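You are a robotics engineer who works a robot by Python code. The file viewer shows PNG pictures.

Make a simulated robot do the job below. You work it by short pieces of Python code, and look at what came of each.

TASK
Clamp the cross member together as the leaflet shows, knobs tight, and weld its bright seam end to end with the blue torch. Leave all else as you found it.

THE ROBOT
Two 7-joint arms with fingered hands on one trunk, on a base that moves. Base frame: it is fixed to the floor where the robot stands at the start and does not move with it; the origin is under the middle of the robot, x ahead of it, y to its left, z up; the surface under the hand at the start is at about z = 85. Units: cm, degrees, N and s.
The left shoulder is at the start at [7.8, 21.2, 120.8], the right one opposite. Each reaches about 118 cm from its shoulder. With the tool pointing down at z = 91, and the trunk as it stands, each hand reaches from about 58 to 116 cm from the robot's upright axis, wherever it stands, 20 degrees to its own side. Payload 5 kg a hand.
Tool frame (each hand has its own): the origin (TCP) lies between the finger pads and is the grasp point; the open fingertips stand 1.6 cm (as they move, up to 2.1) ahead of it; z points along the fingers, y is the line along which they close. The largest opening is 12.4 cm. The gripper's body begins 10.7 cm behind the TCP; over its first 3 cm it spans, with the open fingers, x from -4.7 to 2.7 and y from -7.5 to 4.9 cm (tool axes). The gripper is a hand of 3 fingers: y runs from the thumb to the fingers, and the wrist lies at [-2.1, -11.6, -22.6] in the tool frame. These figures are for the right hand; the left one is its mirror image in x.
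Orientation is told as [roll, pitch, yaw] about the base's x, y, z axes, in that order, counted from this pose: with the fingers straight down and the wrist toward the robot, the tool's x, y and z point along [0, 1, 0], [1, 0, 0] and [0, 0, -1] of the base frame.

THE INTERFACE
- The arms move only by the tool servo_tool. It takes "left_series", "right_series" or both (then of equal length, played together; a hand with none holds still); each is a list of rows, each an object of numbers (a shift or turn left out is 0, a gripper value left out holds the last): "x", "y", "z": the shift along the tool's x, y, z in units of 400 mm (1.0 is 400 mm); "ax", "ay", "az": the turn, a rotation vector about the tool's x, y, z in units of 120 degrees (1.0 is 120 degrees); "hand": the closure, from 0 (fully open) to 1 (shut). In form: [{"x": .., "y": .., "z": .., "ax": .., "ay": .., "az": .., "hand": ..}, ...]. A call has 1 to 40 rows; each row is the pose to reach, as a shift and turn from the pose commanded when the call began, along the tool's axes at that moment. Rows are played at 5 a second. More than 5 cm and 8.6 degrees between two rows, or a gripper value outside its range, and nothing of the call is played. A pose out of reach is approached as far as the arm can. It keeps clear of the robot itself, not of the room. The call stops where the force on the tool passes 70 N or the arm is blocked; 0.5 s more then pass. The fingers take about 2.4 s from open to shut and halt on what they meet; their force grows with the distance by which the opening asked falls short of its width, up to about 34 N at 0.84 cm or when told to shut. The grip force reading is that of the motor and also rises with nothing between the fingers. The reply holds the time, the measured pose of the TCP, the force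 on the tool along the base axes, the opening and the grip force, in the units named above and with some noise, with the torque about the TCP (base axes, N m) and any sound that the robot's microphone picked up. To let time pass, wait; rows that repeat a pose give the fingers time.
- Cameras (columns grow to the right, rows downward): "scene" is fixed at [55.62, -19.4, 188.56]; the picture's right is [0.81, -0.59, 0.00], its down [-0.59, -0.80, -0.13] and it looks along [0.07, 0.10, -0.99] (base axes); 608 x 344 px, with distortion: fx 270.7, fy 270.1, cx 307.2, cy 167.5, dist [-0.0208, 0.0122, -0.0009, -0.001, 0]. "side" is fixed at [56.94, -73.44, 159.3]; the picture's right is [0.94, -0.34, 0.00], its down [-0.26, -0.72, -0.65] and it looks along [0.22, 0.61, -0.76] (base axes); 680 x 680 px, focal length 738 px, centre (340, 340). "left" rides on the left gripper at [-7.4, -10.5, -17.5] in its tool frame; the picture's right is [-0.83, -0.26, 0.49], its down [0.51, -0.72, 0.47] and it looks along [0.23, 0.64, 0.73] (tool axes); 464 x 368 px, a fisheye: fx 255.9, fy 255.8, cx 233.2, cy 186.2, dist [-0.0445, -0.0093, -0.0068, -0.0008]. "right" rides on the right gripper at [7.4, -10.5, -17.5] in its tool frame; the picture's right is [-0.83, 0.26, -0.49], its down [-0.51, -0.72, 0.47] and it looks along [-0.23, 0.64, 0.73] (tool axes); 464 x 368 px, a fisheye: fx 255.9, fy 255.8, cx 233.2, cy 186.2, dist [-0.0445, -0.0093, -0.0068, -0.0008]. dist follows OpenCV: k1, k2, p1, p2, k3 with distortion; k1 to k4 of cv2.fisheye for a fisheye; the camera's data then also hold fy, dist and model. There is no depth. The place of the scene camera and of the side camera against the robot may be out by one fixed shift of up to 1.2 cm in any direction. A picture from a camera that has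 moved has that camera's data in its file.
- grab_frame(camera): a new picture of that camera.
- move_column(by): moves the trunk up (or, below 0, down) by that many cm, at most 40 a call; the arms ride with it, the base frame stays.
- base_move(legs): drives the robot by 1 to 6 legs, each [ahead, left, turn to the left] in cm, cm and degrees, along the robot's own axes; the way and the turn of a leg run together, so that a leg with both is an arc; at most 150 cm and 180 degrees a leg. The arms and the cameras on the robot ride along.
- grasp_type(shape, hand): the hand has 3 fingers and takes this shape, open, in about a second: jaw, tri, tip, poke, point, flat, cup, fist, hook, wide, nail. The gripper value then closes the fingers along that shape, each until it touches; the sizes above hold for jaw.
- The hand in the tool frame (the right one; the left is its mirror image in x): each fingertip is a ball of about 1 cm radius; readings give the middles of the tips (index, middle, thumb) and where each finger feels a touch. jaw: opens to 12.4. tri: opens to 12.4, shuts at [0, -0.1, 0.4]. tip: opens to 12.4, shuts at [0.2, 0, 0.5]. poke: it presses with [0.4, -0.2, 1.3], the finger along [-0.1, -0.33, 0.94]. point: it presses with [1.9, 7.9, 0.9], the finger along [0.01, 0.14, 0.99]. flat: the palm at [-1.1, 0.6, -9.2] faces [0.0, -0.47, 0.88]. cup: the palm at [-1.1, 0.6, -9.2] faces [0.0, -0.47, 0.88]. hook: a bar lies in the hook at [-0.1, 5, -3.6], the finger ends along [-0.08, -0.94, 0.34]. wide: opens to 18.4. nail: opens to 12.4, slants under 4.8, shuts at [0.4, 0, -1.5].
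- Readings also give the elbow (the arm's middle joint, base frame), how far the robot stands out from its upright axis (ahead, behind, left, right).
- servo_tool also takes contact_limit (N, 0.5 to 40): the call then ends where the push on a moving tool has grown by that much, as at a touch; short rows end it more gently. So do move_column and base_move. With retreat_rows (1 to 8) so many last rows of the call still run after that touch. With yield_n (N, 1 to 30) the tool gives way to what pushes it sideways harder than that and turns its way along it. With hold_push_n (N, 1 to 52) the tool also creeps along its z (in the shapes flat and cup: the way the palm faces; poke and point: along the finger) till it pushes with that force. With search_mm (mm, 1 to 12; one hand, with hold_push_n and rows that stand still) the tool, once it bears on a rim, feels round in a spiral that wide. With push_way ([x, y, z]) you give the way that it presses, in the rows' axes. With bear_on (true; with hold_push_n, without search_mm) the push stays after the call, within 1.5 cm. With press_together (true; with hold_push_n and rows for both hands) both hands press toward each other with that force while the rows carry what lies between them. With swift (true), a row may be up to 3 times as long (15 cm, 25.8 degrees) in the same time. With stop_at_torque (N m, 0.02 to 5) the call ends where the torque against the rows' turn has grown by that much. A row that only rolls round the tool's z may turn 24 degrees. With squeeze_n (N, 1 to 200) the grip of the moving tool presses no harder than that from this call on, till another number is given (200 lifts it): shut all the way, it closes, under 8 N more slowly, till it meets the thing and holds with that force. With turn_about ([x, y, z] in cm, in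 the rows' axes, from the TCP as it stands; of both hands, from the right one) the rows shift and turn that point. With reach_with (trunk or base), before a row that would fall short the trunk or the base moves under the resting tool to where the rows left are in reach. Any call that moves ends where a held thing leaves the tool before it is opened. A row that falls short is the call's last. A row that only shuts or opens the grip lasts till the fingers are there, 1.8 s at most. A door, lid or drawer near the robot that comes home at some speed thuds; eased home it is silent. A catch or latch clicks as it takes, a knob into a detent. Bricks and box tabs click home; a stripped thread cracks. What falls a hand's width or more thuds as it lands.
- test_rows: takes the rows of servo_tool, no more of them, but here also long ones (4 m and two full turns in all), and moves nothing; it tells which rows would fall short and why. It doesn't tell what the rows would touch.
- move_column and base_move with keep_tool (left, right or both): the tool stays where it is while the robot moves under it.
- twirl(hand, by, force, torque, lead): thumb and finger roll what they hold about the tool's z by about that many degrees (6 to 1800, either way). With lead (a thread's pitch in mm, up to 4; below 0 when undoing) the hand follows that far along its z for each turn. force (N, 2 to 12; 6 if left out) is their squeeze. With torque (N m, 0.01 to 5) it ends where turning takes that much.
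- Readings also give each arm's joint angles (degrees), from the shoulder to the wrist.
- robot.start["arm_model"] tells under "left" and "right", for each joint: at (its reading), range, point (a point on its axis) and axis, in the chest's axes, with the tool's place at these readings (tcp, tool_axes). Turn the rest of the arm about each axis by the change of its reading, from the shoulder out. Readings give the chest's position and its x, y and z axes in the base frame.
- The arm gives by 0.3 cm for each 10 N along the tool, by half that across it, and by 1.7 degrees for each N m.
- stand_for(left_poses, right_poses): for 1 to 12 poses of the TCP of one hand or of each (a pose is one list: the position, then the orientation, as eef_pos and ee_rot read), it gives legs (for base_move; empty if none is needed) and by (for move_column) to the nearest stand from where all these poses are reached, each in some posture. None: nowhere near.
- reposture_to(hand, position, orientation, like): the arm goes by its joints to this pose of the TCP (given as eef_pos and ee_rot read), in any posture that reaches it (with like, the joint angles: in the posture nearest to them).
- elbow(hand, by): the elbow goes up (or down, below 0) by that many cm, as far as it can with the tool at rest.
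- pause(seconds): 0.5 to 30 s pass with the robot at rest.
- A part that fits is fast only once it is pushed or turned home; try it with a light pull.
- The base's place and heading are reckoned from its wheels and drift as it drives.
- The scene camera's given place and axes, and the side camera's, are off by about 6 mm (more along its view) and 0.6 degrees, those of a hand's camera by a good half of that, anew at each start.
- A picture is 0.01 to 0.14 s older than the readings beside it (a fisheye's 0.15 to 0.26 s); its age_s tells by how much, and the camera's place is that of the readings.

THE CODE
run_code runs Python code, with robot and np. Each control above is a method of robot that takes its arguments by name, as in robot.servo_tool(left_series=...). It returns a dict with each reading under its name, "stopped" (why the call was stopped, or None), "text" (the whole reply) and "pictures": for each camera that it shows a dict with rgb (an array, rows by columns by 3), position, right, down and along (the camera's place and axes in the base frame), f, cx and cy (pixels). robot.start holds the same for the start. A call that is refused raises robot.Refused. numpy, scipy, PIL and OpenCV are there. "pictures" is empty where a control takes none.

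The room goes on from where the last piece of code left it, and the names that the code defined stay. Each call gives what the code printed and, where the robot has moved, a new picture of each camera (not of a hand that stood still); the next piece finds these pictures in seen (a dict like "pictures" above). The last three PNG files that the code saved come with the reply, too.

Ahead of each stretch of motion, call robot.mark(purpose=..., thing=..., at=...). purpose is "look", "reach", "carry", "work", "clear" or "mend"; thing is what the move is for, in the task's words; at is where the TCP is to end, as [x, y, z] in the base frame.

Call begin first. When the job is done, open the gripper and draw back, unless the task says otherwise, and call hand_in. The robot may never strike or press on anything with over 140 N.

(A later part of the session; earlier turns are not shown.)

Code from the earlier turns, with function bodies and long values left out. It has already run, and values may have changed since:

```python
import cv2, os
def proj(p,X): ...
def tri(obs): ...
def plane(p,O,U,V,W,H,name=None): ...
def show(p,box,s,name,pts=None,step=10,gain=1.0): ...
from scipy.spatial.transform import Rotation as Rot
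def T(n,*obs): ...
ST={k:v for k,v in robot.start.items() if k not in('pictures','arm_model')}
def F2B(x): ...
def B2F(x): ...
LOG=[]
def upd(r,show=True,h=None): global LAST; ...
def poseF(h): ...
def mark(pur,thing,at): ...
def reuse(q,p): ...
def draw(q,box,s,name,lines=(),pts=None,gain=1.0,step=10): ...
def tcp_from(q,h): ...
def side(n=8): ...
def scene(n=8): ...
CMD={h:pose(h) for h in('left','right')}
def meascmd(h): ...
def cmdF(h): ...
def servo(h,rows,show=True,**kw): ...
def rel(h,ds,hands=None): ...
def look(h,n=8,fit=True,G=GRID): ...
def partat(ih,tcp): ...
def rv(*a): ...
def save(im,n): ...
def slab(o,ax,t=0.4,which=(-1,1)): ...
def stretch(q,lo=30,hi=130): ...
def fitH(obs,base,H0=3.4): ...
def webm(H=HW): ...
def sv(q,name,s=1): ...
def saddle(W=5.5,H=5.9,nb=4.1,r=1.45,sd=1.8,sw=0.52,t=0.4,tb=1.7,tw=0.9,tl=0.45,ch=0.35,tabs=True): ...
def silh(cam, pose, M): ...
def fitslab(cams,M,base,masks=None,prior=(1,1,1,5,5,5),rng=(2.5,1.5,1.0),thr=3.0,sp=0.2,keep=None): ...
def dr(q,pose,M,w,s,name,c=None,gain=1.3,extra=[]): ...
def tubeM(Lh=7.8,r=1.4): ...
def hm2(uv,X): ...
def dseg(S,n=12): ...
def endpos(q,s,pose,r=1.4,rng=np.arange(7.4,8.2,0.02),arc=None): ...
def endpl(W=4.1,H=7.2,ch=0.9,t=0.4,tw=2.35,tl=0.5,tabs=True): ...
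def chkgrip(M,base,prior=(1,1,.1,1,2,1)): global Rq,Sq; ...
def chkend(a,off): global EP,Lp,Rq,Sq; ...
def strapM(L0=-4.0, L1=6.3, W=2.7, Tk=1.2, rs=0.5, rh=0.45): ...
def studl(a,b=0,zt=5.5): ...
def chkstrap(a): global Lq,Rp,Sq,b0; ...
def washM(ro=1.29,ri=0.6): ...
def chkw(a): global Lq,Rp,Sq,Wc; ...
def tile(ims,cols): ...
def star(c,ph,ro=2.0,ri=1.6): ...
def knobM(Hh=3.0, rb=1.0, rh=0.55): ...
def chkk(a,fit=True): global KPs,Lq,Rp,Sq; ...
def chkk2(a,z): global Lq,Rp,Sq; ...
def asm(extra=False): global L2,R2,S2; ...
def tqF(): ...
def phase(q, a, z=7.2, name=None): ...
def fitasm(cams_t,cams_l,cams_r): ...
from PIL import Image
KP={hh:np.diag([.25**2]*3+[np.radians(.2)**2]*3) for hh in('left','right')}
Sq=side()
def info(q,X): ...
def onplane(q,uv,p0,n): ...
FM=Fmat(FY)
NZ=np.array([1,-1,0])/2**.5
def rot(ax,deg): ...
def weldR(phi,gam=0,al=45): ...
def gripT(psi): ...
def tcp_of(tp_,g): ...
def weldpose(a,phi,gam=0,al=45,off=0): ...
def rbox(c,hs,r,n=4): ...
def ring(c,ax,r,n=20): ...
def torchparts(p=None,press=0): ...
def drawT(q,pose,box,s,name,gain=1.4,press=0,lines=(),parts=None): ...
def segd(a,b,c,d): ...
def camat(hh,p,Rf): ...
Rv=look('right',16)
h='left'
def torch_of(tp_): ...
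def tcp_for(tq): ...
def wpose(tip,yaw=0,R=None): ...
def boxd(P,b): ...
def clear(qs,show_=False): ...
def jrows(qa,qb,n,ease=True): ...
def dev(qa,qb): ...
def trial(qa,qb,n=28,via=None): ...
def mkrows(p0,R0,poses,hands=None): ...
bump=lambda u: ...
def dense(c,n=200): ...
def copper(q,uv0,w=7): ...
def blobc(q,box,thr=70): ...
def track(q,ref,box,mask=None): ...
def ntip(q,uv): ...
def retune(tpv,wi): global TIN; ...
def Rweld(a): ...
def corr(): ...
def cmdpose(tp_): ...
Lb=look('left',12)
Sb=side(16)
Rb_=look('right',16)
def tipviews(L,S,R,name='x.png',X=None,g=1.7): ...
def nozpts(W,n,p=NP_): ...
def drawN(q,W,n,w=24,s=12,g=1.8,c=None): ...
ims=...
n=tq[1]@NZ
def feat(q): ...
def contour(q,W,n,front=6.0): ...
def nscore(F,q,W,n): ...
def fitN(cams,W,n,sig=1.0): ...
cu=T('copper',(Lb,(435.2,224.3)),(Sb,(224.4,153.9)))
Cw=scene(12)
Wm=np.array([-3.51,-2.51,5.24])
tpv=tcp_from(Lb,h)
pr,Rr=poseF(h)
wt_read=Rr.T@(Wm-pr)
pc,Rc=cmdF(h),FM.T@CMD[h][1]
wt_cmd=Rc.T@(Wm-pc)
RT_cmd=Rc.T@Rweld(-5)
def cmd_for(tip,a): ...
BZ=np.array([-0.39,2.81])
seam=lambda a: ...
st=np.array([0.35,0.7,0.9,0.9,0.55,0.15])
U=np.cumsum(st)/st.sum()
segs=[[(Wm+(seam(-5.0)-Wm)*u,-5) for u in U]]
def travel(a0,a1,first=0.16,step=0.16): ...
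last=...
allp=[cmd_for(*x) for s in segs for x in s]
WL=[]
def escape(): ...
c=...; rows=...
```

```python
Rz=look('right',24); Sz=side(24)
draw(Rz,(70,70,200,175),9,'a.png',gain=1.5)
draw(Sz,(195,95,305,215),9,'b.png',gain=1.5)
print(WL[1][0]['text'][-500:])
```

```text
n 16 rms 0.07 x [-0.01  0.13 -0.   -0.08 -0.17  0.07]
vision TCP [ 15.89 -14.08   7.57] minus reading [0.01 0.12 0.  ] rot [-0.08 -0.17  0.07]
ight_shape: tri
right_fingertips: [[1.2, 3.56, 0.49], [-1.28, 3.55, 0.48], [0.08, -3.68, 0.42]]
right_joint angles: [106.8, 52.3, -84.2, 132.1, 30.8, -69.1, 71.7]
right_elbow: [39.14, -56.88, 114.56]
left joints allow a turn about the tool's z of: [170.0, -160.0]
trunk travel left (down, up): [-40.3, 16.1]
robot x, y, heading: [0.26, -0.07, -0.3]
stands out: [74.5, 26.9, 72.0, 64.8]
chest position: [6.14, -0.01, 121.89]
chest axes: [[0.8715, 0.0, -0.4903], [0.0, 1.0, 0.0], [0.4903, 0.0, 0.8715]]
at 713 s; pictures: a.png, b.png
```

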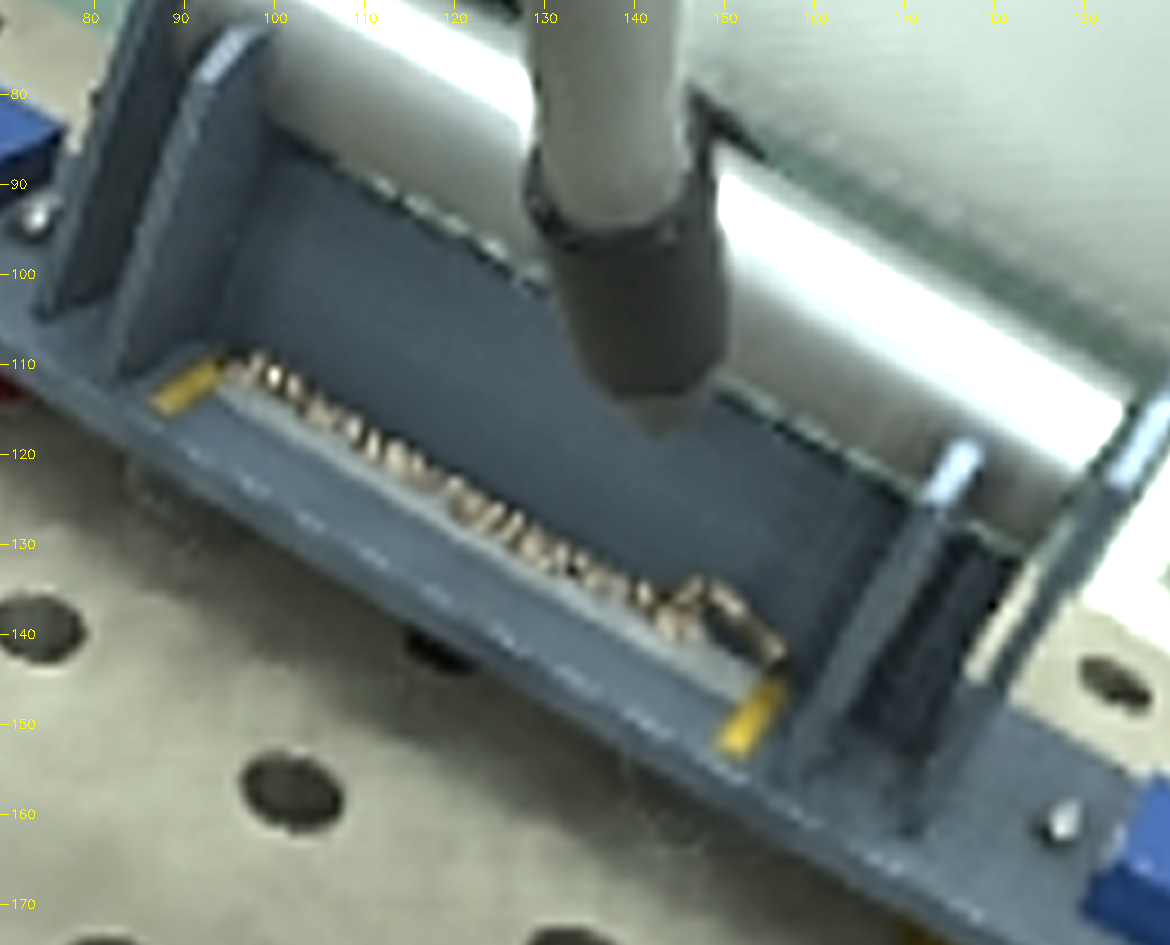

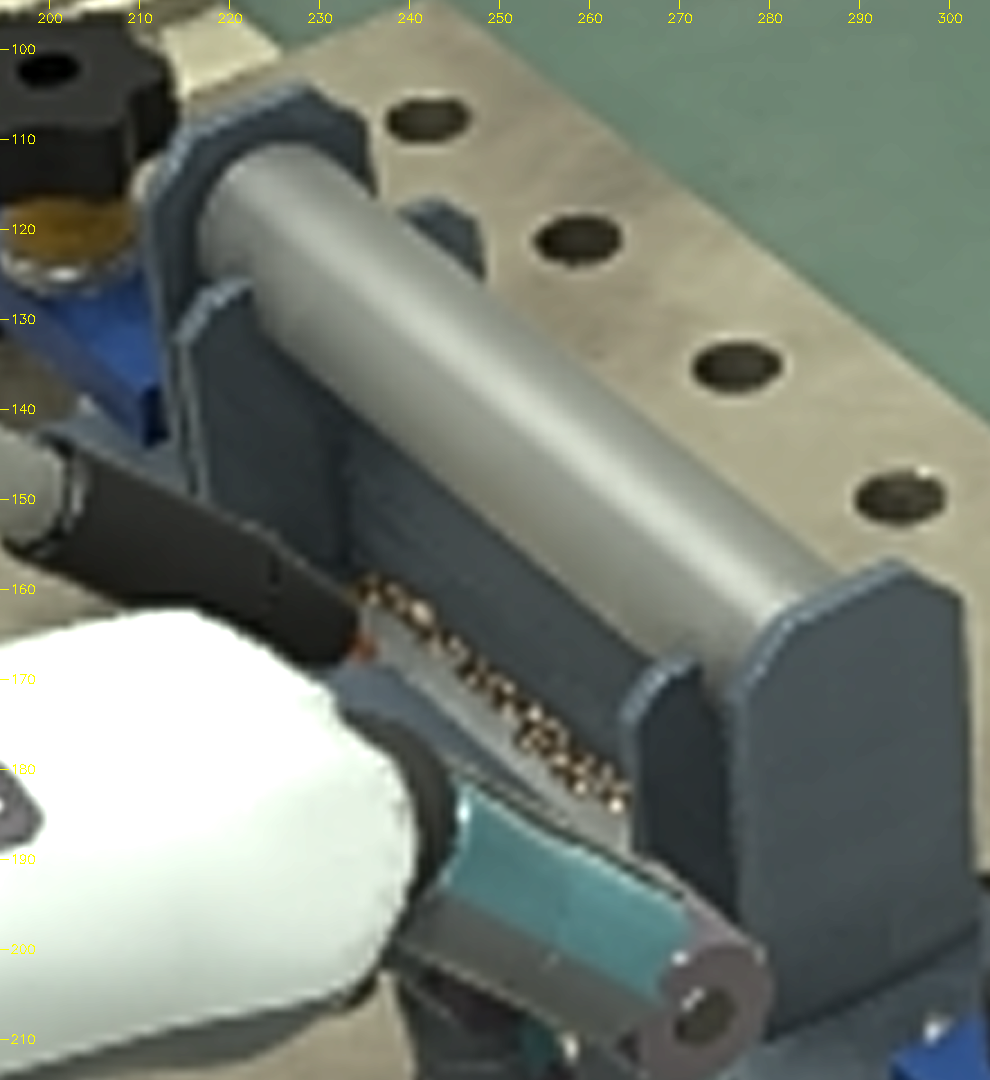

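```python
Rz=look('right',40); Lz=look('left',16,False)
def onweb(q,a0,a1,z0,z1,s,b=-0.17,g=1.5):
    im=plane(q,np.array([a0,b,z1]),np.array([a1-a0,0,0]),np.array([0,0,z0-z1]),int((a1-a0)*s),int((z1-z0)*s)); im=np.clip(im.astype(float)*g,0,255).astype(np.uint8).copy()
    for a in range(int(np.ceil(a0)),int(a1)+1):
        u=int((a-a0)*s); cv2.line(im,(u,0),(u,8),(255,255,0),1); cv2.putText(im,str(a),(u-8,22),0,0.42,(255,255,0),1)
    for z in np.arange(2.6,z1,0.5):
        v=int((z1-z)*s); cv2.line(im,(0,v),(12,v),(255,0,255),1); cv2.line(im,(im.shape[1]-12,v),(im.shape[1],v),(255,0,255),1)
    return im
Image.fromarray(np.vstack([onweb(Rz,-6.5,6.5,1.2,4.6,95),onweb(Rv,-6.5,6.5,1.2,4.6,95)])).save('a.png')
p,R=poseF(h); tipm=p+R@wt_read; n=Rweld(5)@NZ; print(tipm)
Image.fromarray(np.hstack([drawN(q,tipm,n,w=22,s=10) for q in(Lz,Sz,Rz)])).save('b.png')
```

```text
n 16 rms 0.07 x [-0.01  0.13 -0.   -0.08 -0.17  0.07]
vision TCP [ 15.89 -14.09   7.57] minus reading [0.01 0.12 0.  ] rot [-0.08 -0.17  0.07]
[ 2.87 -4.68  7.36]
at 713 s; pictures: a.png, x.png, b.png
```

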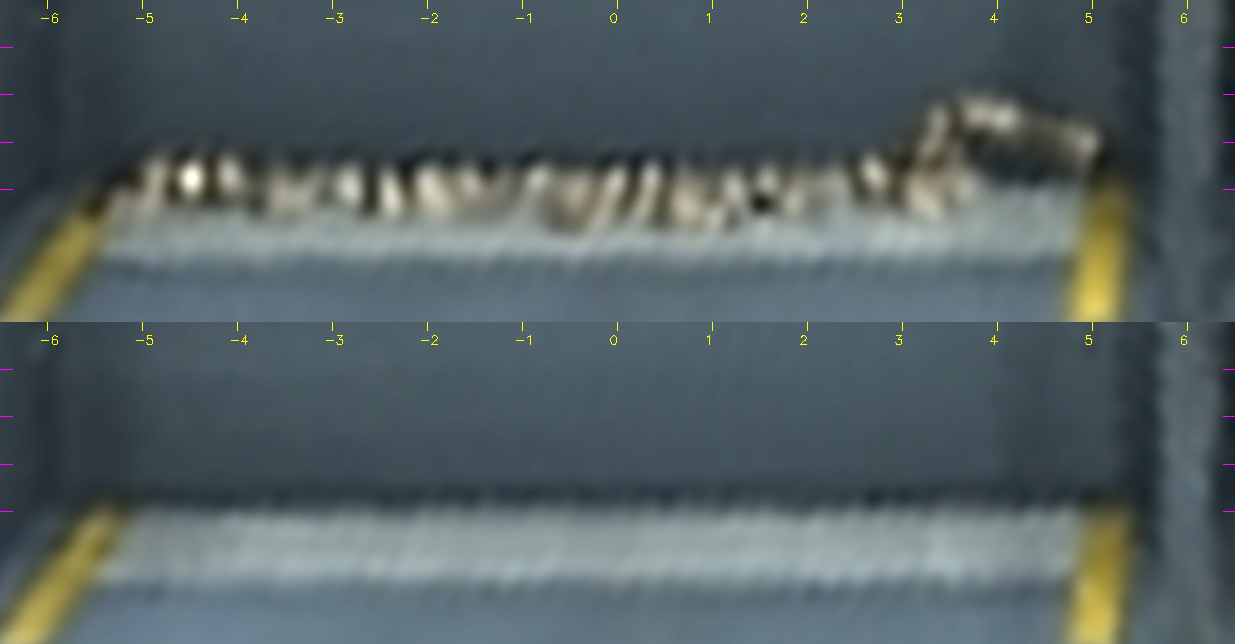

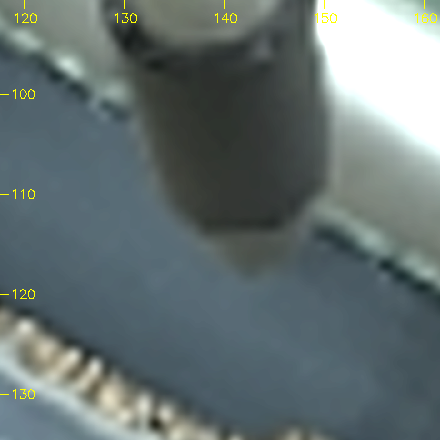

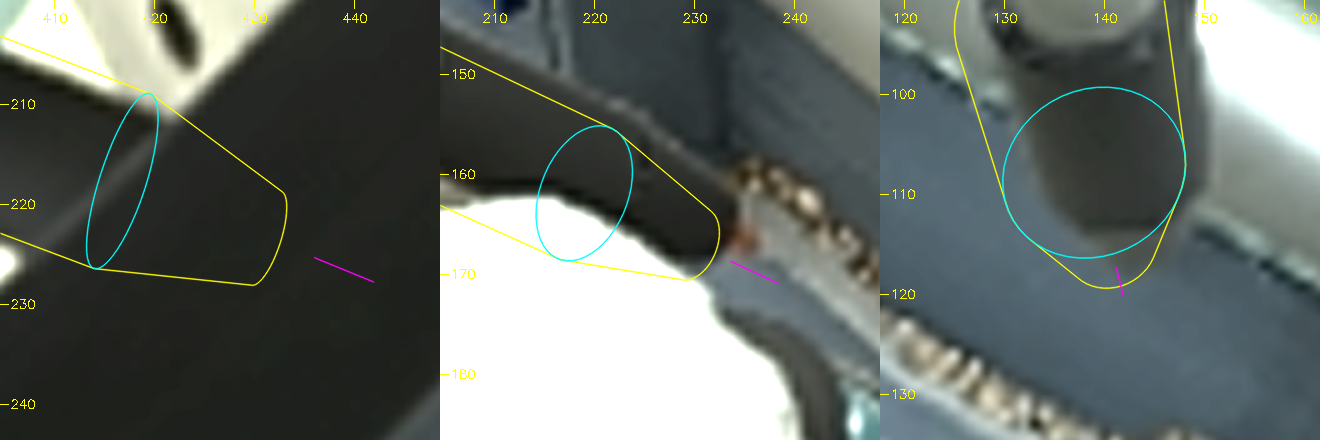

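```python
Wn=T('wire',(Sz,(240.3,168.6)),(Rz,(144.1,117.9))); print(Wn-tipm)
KP[h]=np.diag([.1**2]*3+[np.radians(.2)**2]*3)
H2=np.array([2.8,-2.4,4.9]); d=H2-Wn
mark('mend','bright seam',cmdF(h)+d)
r=servo(h,rel(h,[d*u for u in(0.08,0.24,0.45,0.66,0.84,0.95,1.0)]))
La=look('left',8,False); Sa=side(8); Ra=look('right',8)
r=upd(robot.pause(seconds=2.0),h=h); print(ST['left_fingertips'],tqF())
Lb=look('left',12,False); Sb=side(24); Rb_=look('right',24); Cw=scene(12)
Image.fromarray(np.vstack([np.hstack([drawN(q,H2,n,w=22,s=10) for q in Q]) for Q in((La,Sa,Ra),(Lb,Sb,Rb_))])).save('b.png')
draw(Cw,(160,0,320,130),7,'a.png',gain=1.5)
```

```text
wire [ 2.92 -4.38  7.6 ] [array([0. , 0.2]), array([ 0. , -0.2])]
[0.06 0.3  0.24]
  | left_touch: [[-1.36, 2.32, 0.49], [1.24, 2.32, 0.46], [-0.09, -2.31, 0.26]] | left joints allow a turn about the tool's z of: [160.0, -170.0]
left t=714.5 F[ -2.56 -10.82  23.99] rpy[  85.3   -1.6 -170.1] force(F)[-0.57  0.18 -4.7 ] tq[-0.05 -0.07  0.04] w=3.55 g=34.3 q=[114, 67, -86, 109, -5, 57, 5] elbF[-63. -28.  28.]
n 16 rms 0.06 x [-0.03  0.14 -0.02 -0.09 -0.19  0.05]
vision TCP [ 15.89 -14.07   7.55] minus reading [ 0.01  0.13 -0.02] rot [-0.09 -0.19  0.05]
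  | left_mean force: [0.09, -0.11, -4.27] | left_touch: [[-1.37, 2.27, 0.53], [1.17, 2.28, 0.49], [-0.1, -2.3, 0.3]] | right_mean force: [0.02, -0.06, -0.05]
left t=716.5 F[ -2.56 -10.84  23.99] rpy[  85.2   -1.8 -170.1] force(F)[ 0.13  0.05 -4.27] tq[-0.05 -0.07  0.02] w=3.55 g=34.0 q=[114, 67, -86, 109, -5, 57, 5] elbF[-63. -28.  28.]
[[-1.28, 2.91, 0.47], [1.13, 2.97, 0.51], [-0.14, -3.0, 0.32]] [-0.05 -0.07  0.02]
n 16 rms 0.06 x [-0.02  0.15 -0.02 -0.09 -0.18  0.05]
vision TCP [ 15.9  -14.07   7.55] minus reading [ 0.01  0.14 -0.02] rot [-0.09 -0.18  0.05]
at 716 s; pictures: scene, left, side, x.png, b.png, a.png
```

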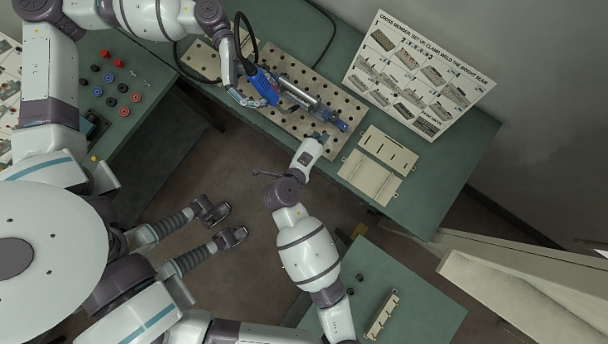

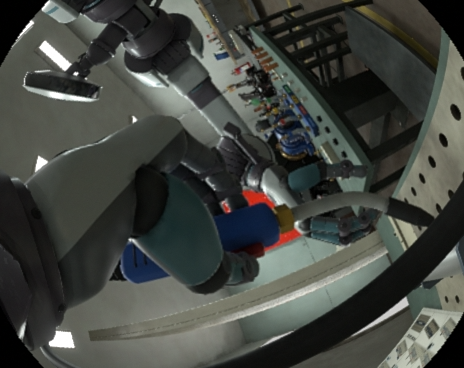

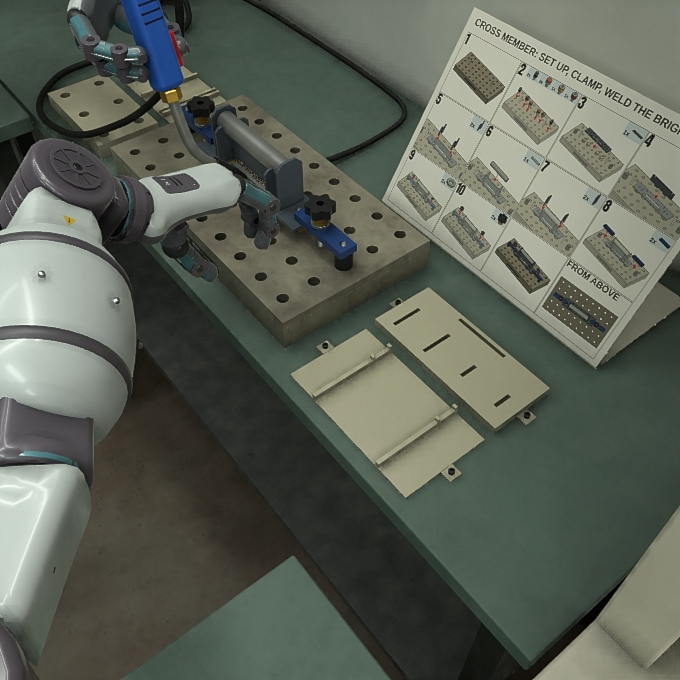

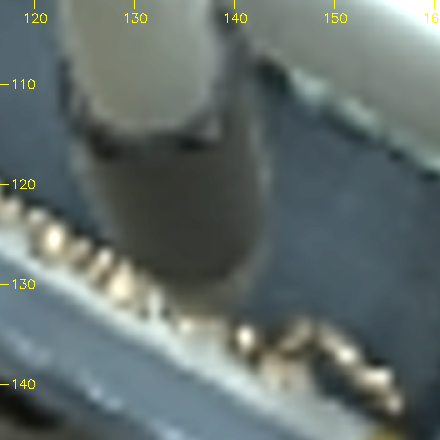

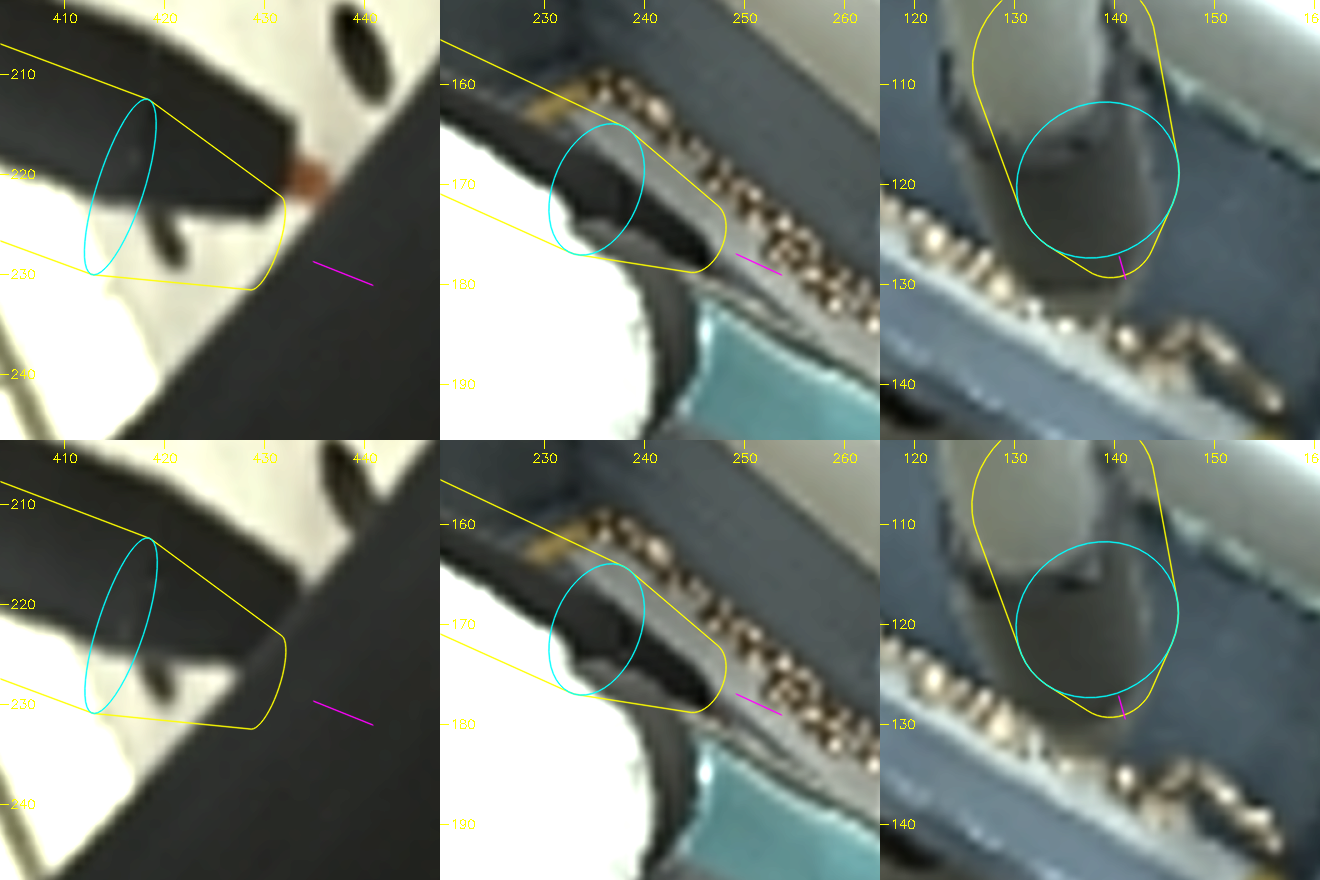

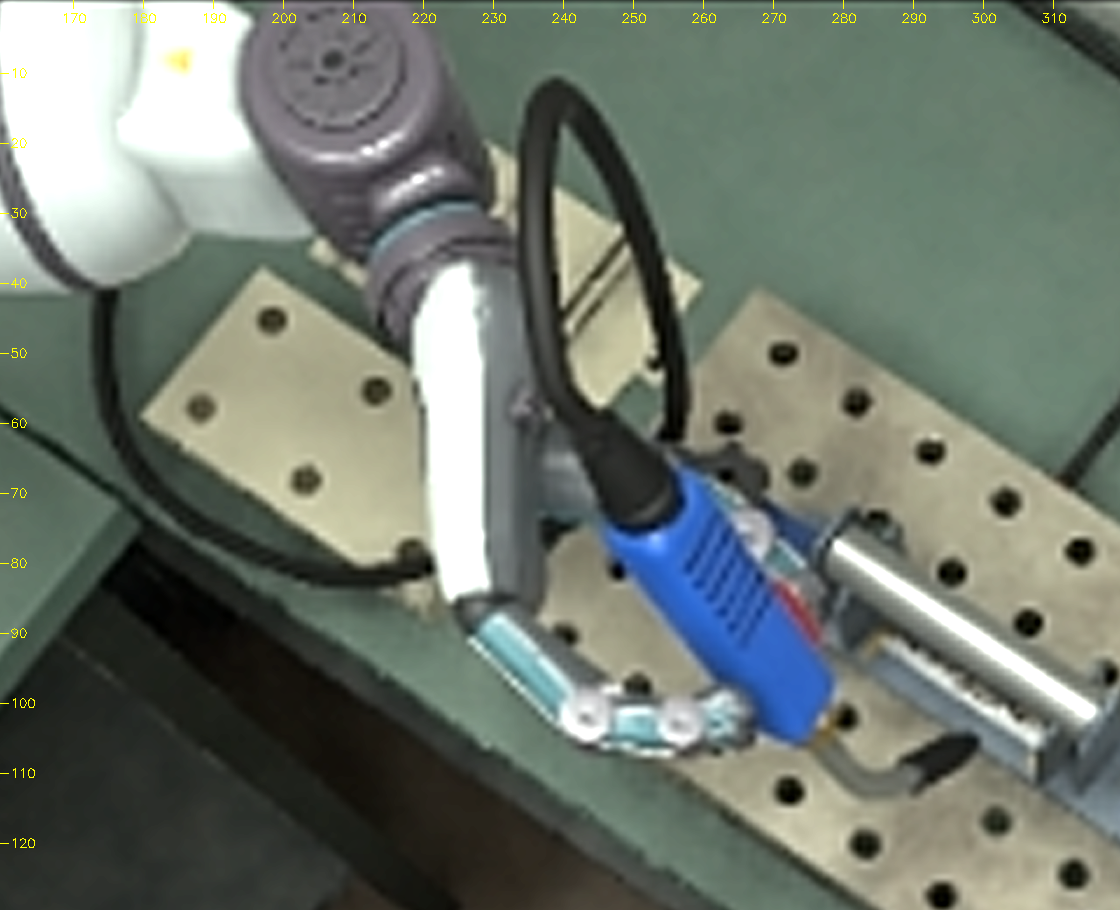

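```python
Lb=look('left',12)
Xf=H2-n*2.0
obs=[(Lb,proj(Lb,Xf)+[1.3,-6.6]),(Rb_,proj(Rb_,Xf)+[-3.7,3.4])]
X,res=tri(obs); Wq=X+n*2.0; print(Wq,res)
Image.fromarray(np.hstack([drawN(q,Wq,n,w=22,s=10,g=2.0) for q in(Lb,Sb,Rb_)])).save('b.png')
print(np.linalg.norm(Wq-poseF(h)[0]),np.linalg.norm(wt_read))
```

```text
n 7 rms 0.03 x [ 0.17  0.23 -0.11 -0.06 -0.21 -0.29]
vision TCP [ -2.45 -10.7   23.96] minus reading [ 0.11  0.14 -0.03] rot [-0.06 -0.21 -0.29]
[ 2.65 -2.88  4.5 ] [array([-0.1,  0.3]), array([-0.3,  0.2])]
21.686179878339015 21.67189104611625
at 716 s; pictures: x.png, b.png
```

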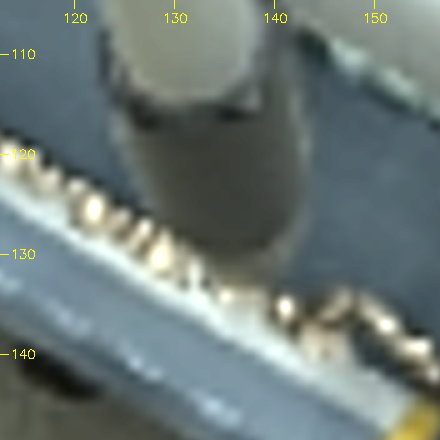

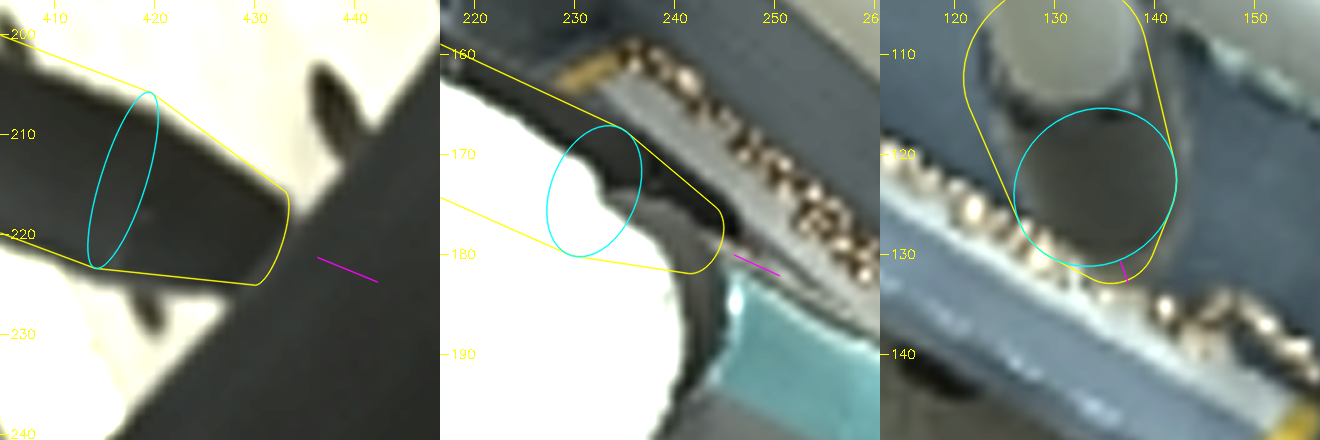

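```python
Xf=Wq-n*2.0
X,res=tri([(Lb,proj(Lb,Xf)+[0.3,1.6]),(Rb_,proj(Rb_,Xf)+[1.0,-0.6]),(Sb,proj(Sb,Xf)+[1.6,-0.4])]); Wq=X+n*2.0; print(Wq,res)
Image.fromarray(np.hstack([drawN(q,Wq,n,w=22,s=10,g=2.0) for q in(Lb,Sb,Rb_)])).save('b.png')
p,R=poseF(h); print('tip in tool now',R.T@(Wq-p),'at first hover',wt_read)
```

```text
[ 2.71 -2.69  4.53] [array([0.1, 0.2]), array([0.1, 0.1]), array([-0.3, -0. ])]
tip in tool now [-18.61  -7.73   8.18] at first hover [-18.55  -7.7    8.14]
at 716 s; pictures: x.png, b.png
```

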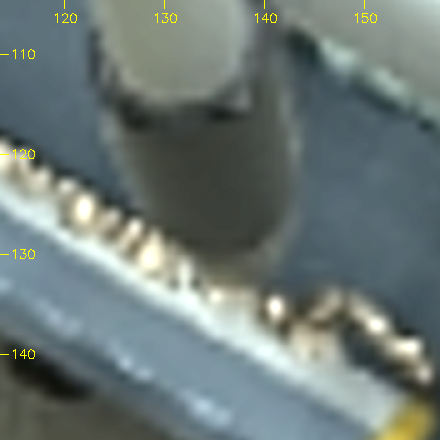

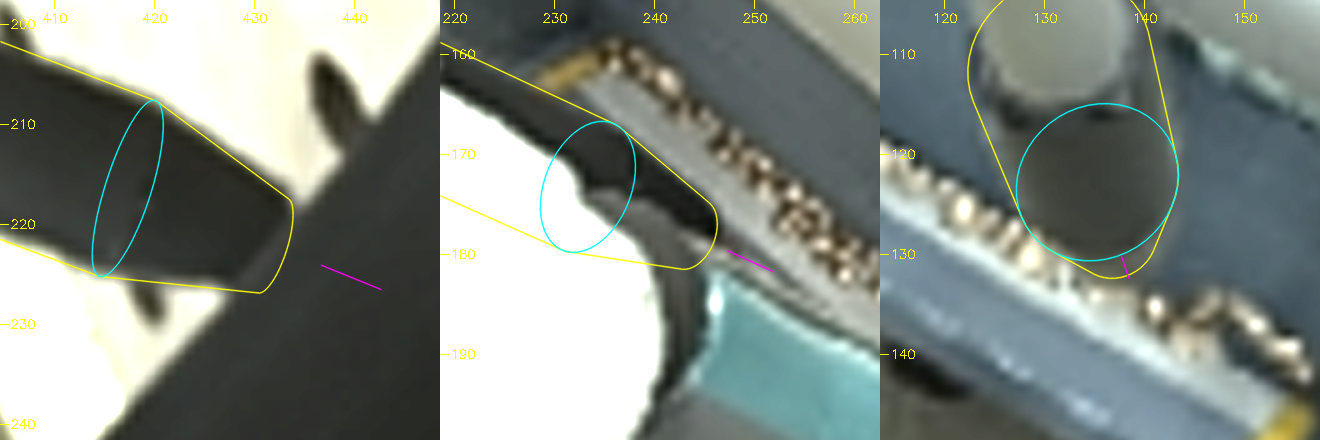

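```python
pr,Rr=poseF(h); wt2=Rr.T@(Wq-pr); pc=cmdF(h); Rcb=CMD[h][1]
cmd2=lambda tip:(F2B(pc+np.array(tip)-Wq),Rcb)
seam2=lambda a:np.array([a,-0.42,2.79])
st=np.array([0.1,0.22,0.36,0.48,0.55,0.55,0.45,0.25,0.08]); U=np.cumsum(st)/st.sum()
s1=[Wq+(seam2(3.55)-Wq)*u for u in U]
s2=[seam2(a) for a in np.linspace(3.72,5.05,11)]+[seam2(5.05)]*2+[np.array(p) for p in[(4.95,-0.85,3.2),(4.7,-1.6,3.95),(4.3,-2.4,4.8),(3.8,-3.2,5.6),(3.4,-3.9,6.4),(3.1,-4.4,6.95),(3.0,-4.6,7.2)]]
print(robot.test_rows(left_series=mkrows(*CMD[h],[cmd2(t) for t in s1+s2],None))['text'][:60])
mark('mend','bright seam',B2F(cmd2(seam2(5.05))[0]))
c=np.zeros(3); WL2=[]
for k,s in enumerate((s1,s2)):
    ps=[cmd2(t+c) for t in s]
    try: r=robot.servo_tool(left_series=mkrows(*CMD[h],ps,None))
    except Exception as e: print('refused',e); escape(); break
    for kk,v in r.items():
        if kk not in('pictures','text'): ST[kk]=v
    CMD[h]=ps[-1]; p,R=poseF(h); tipm=p+R@wt2; err=tipm-s[-1]; WL2.append((r,tipm,err,c.copy()))
    if r.get('stopped') or 'out of reach' in r['text']:
        if k<1: escape()
        print('ended early',r['text'][-400:]); break
    c=np.clip(c-0.4*err,-0.2,0.2)
for r,tipm,err,cc in WL2:
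    print(r['clock'],'tip',tipm,'err',err,'corr',cc,'F',r['left_wrist_force'],'tq',r['left_ft_torque'],[l for l in r['text'].split('\n') if 'heard' in l])
Rz2=look('right',40); Sz2=side(24)
draw(Rz2,(70,70,200,175),9,'b.png',gain=1.5)
Image.fromarray(np.vstack([onweb(Rz2,-6.5,6.5,1.2,4.6,95),onweb(Rz,-6.5,6.5,1.2,4.6,95)])).save('a.png')
```

```text
every row is in reach
left fingertips at the last pose, as n
718.7 tip [ 3.69 -0.43  2.83] err [ 0.14 -0.01  0.04] corr [0. 0. 0.] F [0.4, -0.4, -4.4] tq [-0.07, 0.03, 0.04] []
723.1 tip [ 3.06 -4.54  7.21] err [0.06 0.06 0.01] corr [-0.06  0.   -0.01] F [-0.2, 0.7, -3.3] tq [-0.05, 0.04, 0.02] []
n 16 rms 0.05 x [-0.01  0.17 -0.03 -0.09 -0.16  0.07]
vision TCP [ 15.9  -14.06   7.54] minus reading [ 0.01  0.16 -0.03] rot [-0.09 -0.16  0.07]
at 723 s; pictures: scene, left, side, b.png, a.png
```

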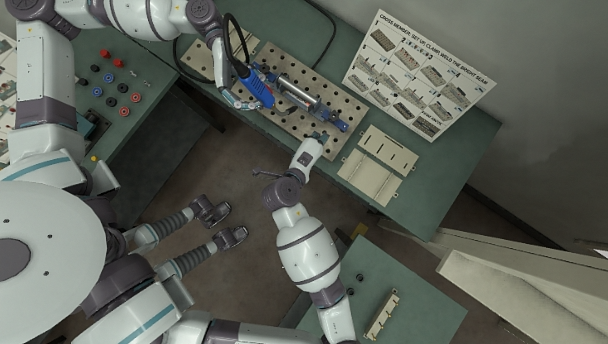

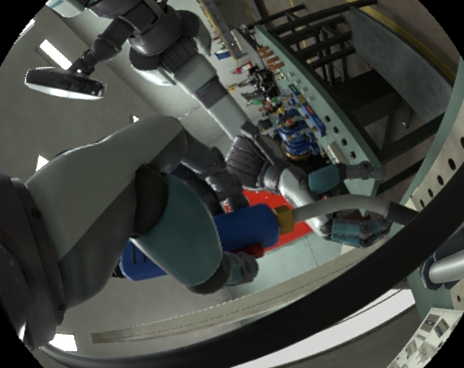

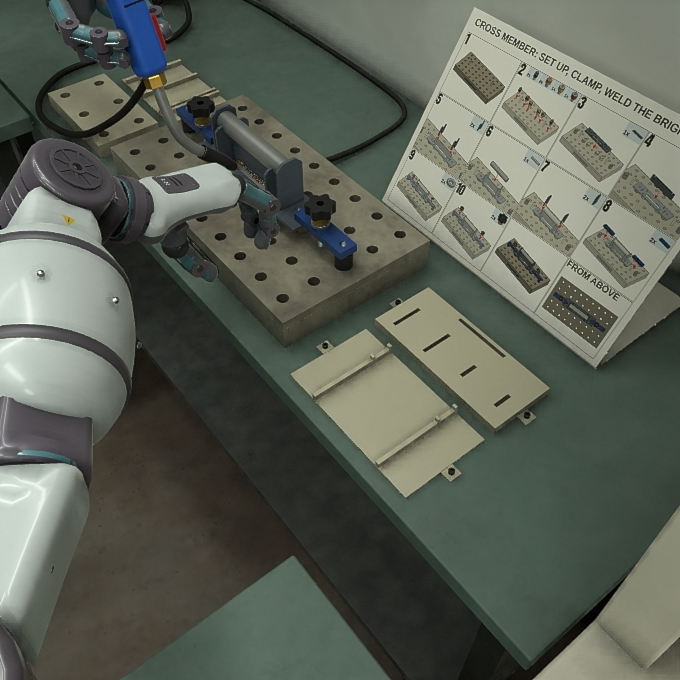

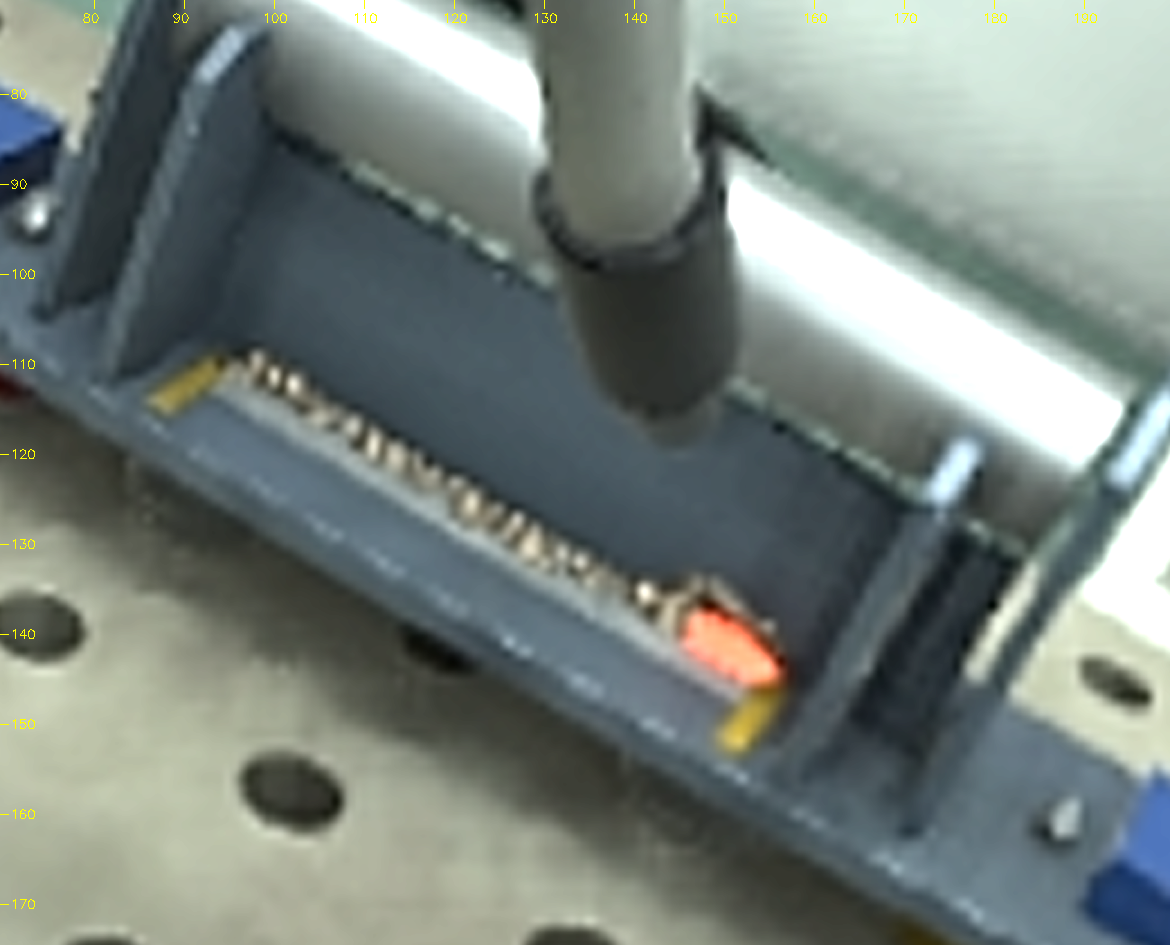

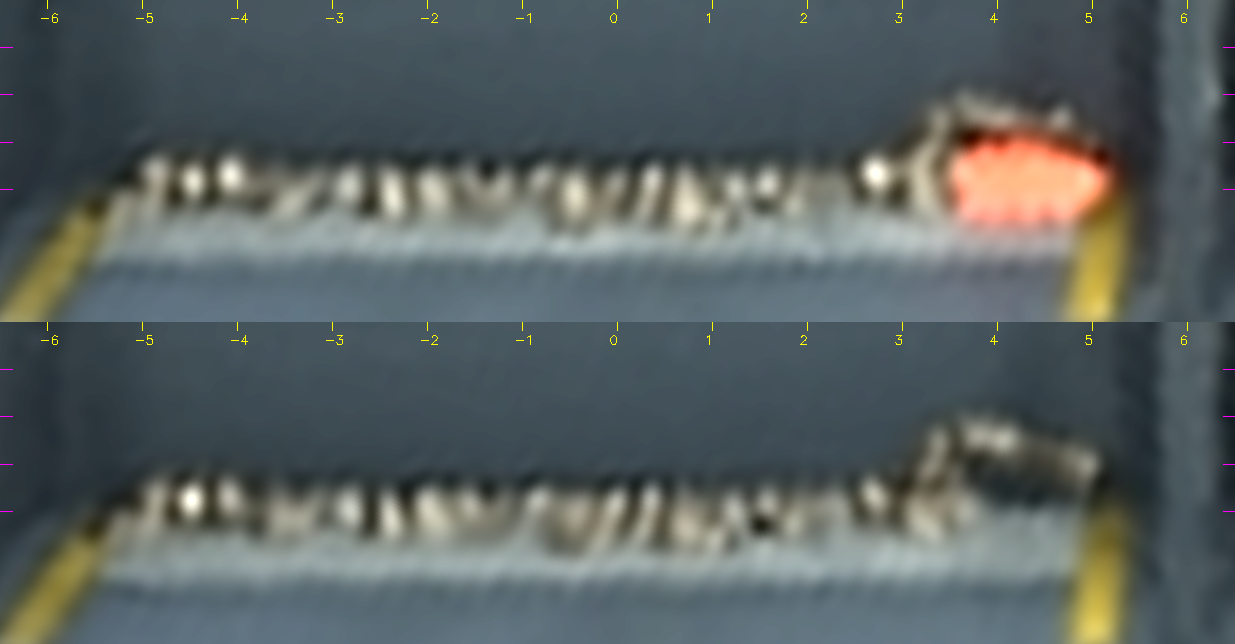

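```python
RS=[];SS=[]
for k in range(4):
    r=upd(robot.pause(seconds=1.2),show=False); RS.append(look('right',16)); SS.append(side(12))
def diag(q,s=95,g=1.5):
    # plane facing the camera side, through the bead's middle
    e=np.array([0,0.707,0.707]); o=np.array([-6.5,-0.3,2.73])+1.5*e
    im=plane(q,o,np.array([13.,0,0]),-3.0*e,int(13*s),int(3*s)); return np.clip(im.astype(float)*g,0,255)
avg=np.mean([onweb(q,-6.5,6.5,1.2,4.6,95).astype(float) for q in RS[1:]+[Rz2,Rz]],0)
Image.fromarray(np.vstack([onweb(RS[-1],-6.5,6.5,1.2,4.6,95),avg.astype(np.uint8),diag(SS[-1],g=1.8).astype(np.uint8)])).save('a.png')
draw(RS[-1],(80,95,170,160),13,'b.png',gain=1.6)
```

```text
n 16 rms 0.06 x [-0.01  0.15 -0.04 -0.07 -0.19  0.06]
vision TCP [ 15.9  -14.07   7.55] minus reading [ 0.02  0.14 -0.03] rot [-0.07 -0.19  0.06]
n 16 rms 0.06 x [-0.02  0.15 -0.03 -0.08 -0.19  0.06]
vision TCP [ 15.9  -14.06   7.55] minus reading [ 0.01  0.14 -0.02] rot [-0.08 -0.19  0.06]
n 16 rms 0.05 x [-0.02  0.15 -0.02 -0.09 -0.19  0.06]
vision TCP [ 15.9  -14.07   7.55] minus reading [ 0.01  0.14 -0.02] rot [-0.09 -0.19  0.06]
n 16 rms 0.05 x [-0.02  0.15 -0.03 -0.08 -0.19  0.06]
vision TCP [ 15.9  -14.06   7.55] minus reading [ 0.01  0.14 -0.03] rot [-0.08 -0.19  0.06]
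at 728 s; pictures: scene, side, a.png, b.png
```

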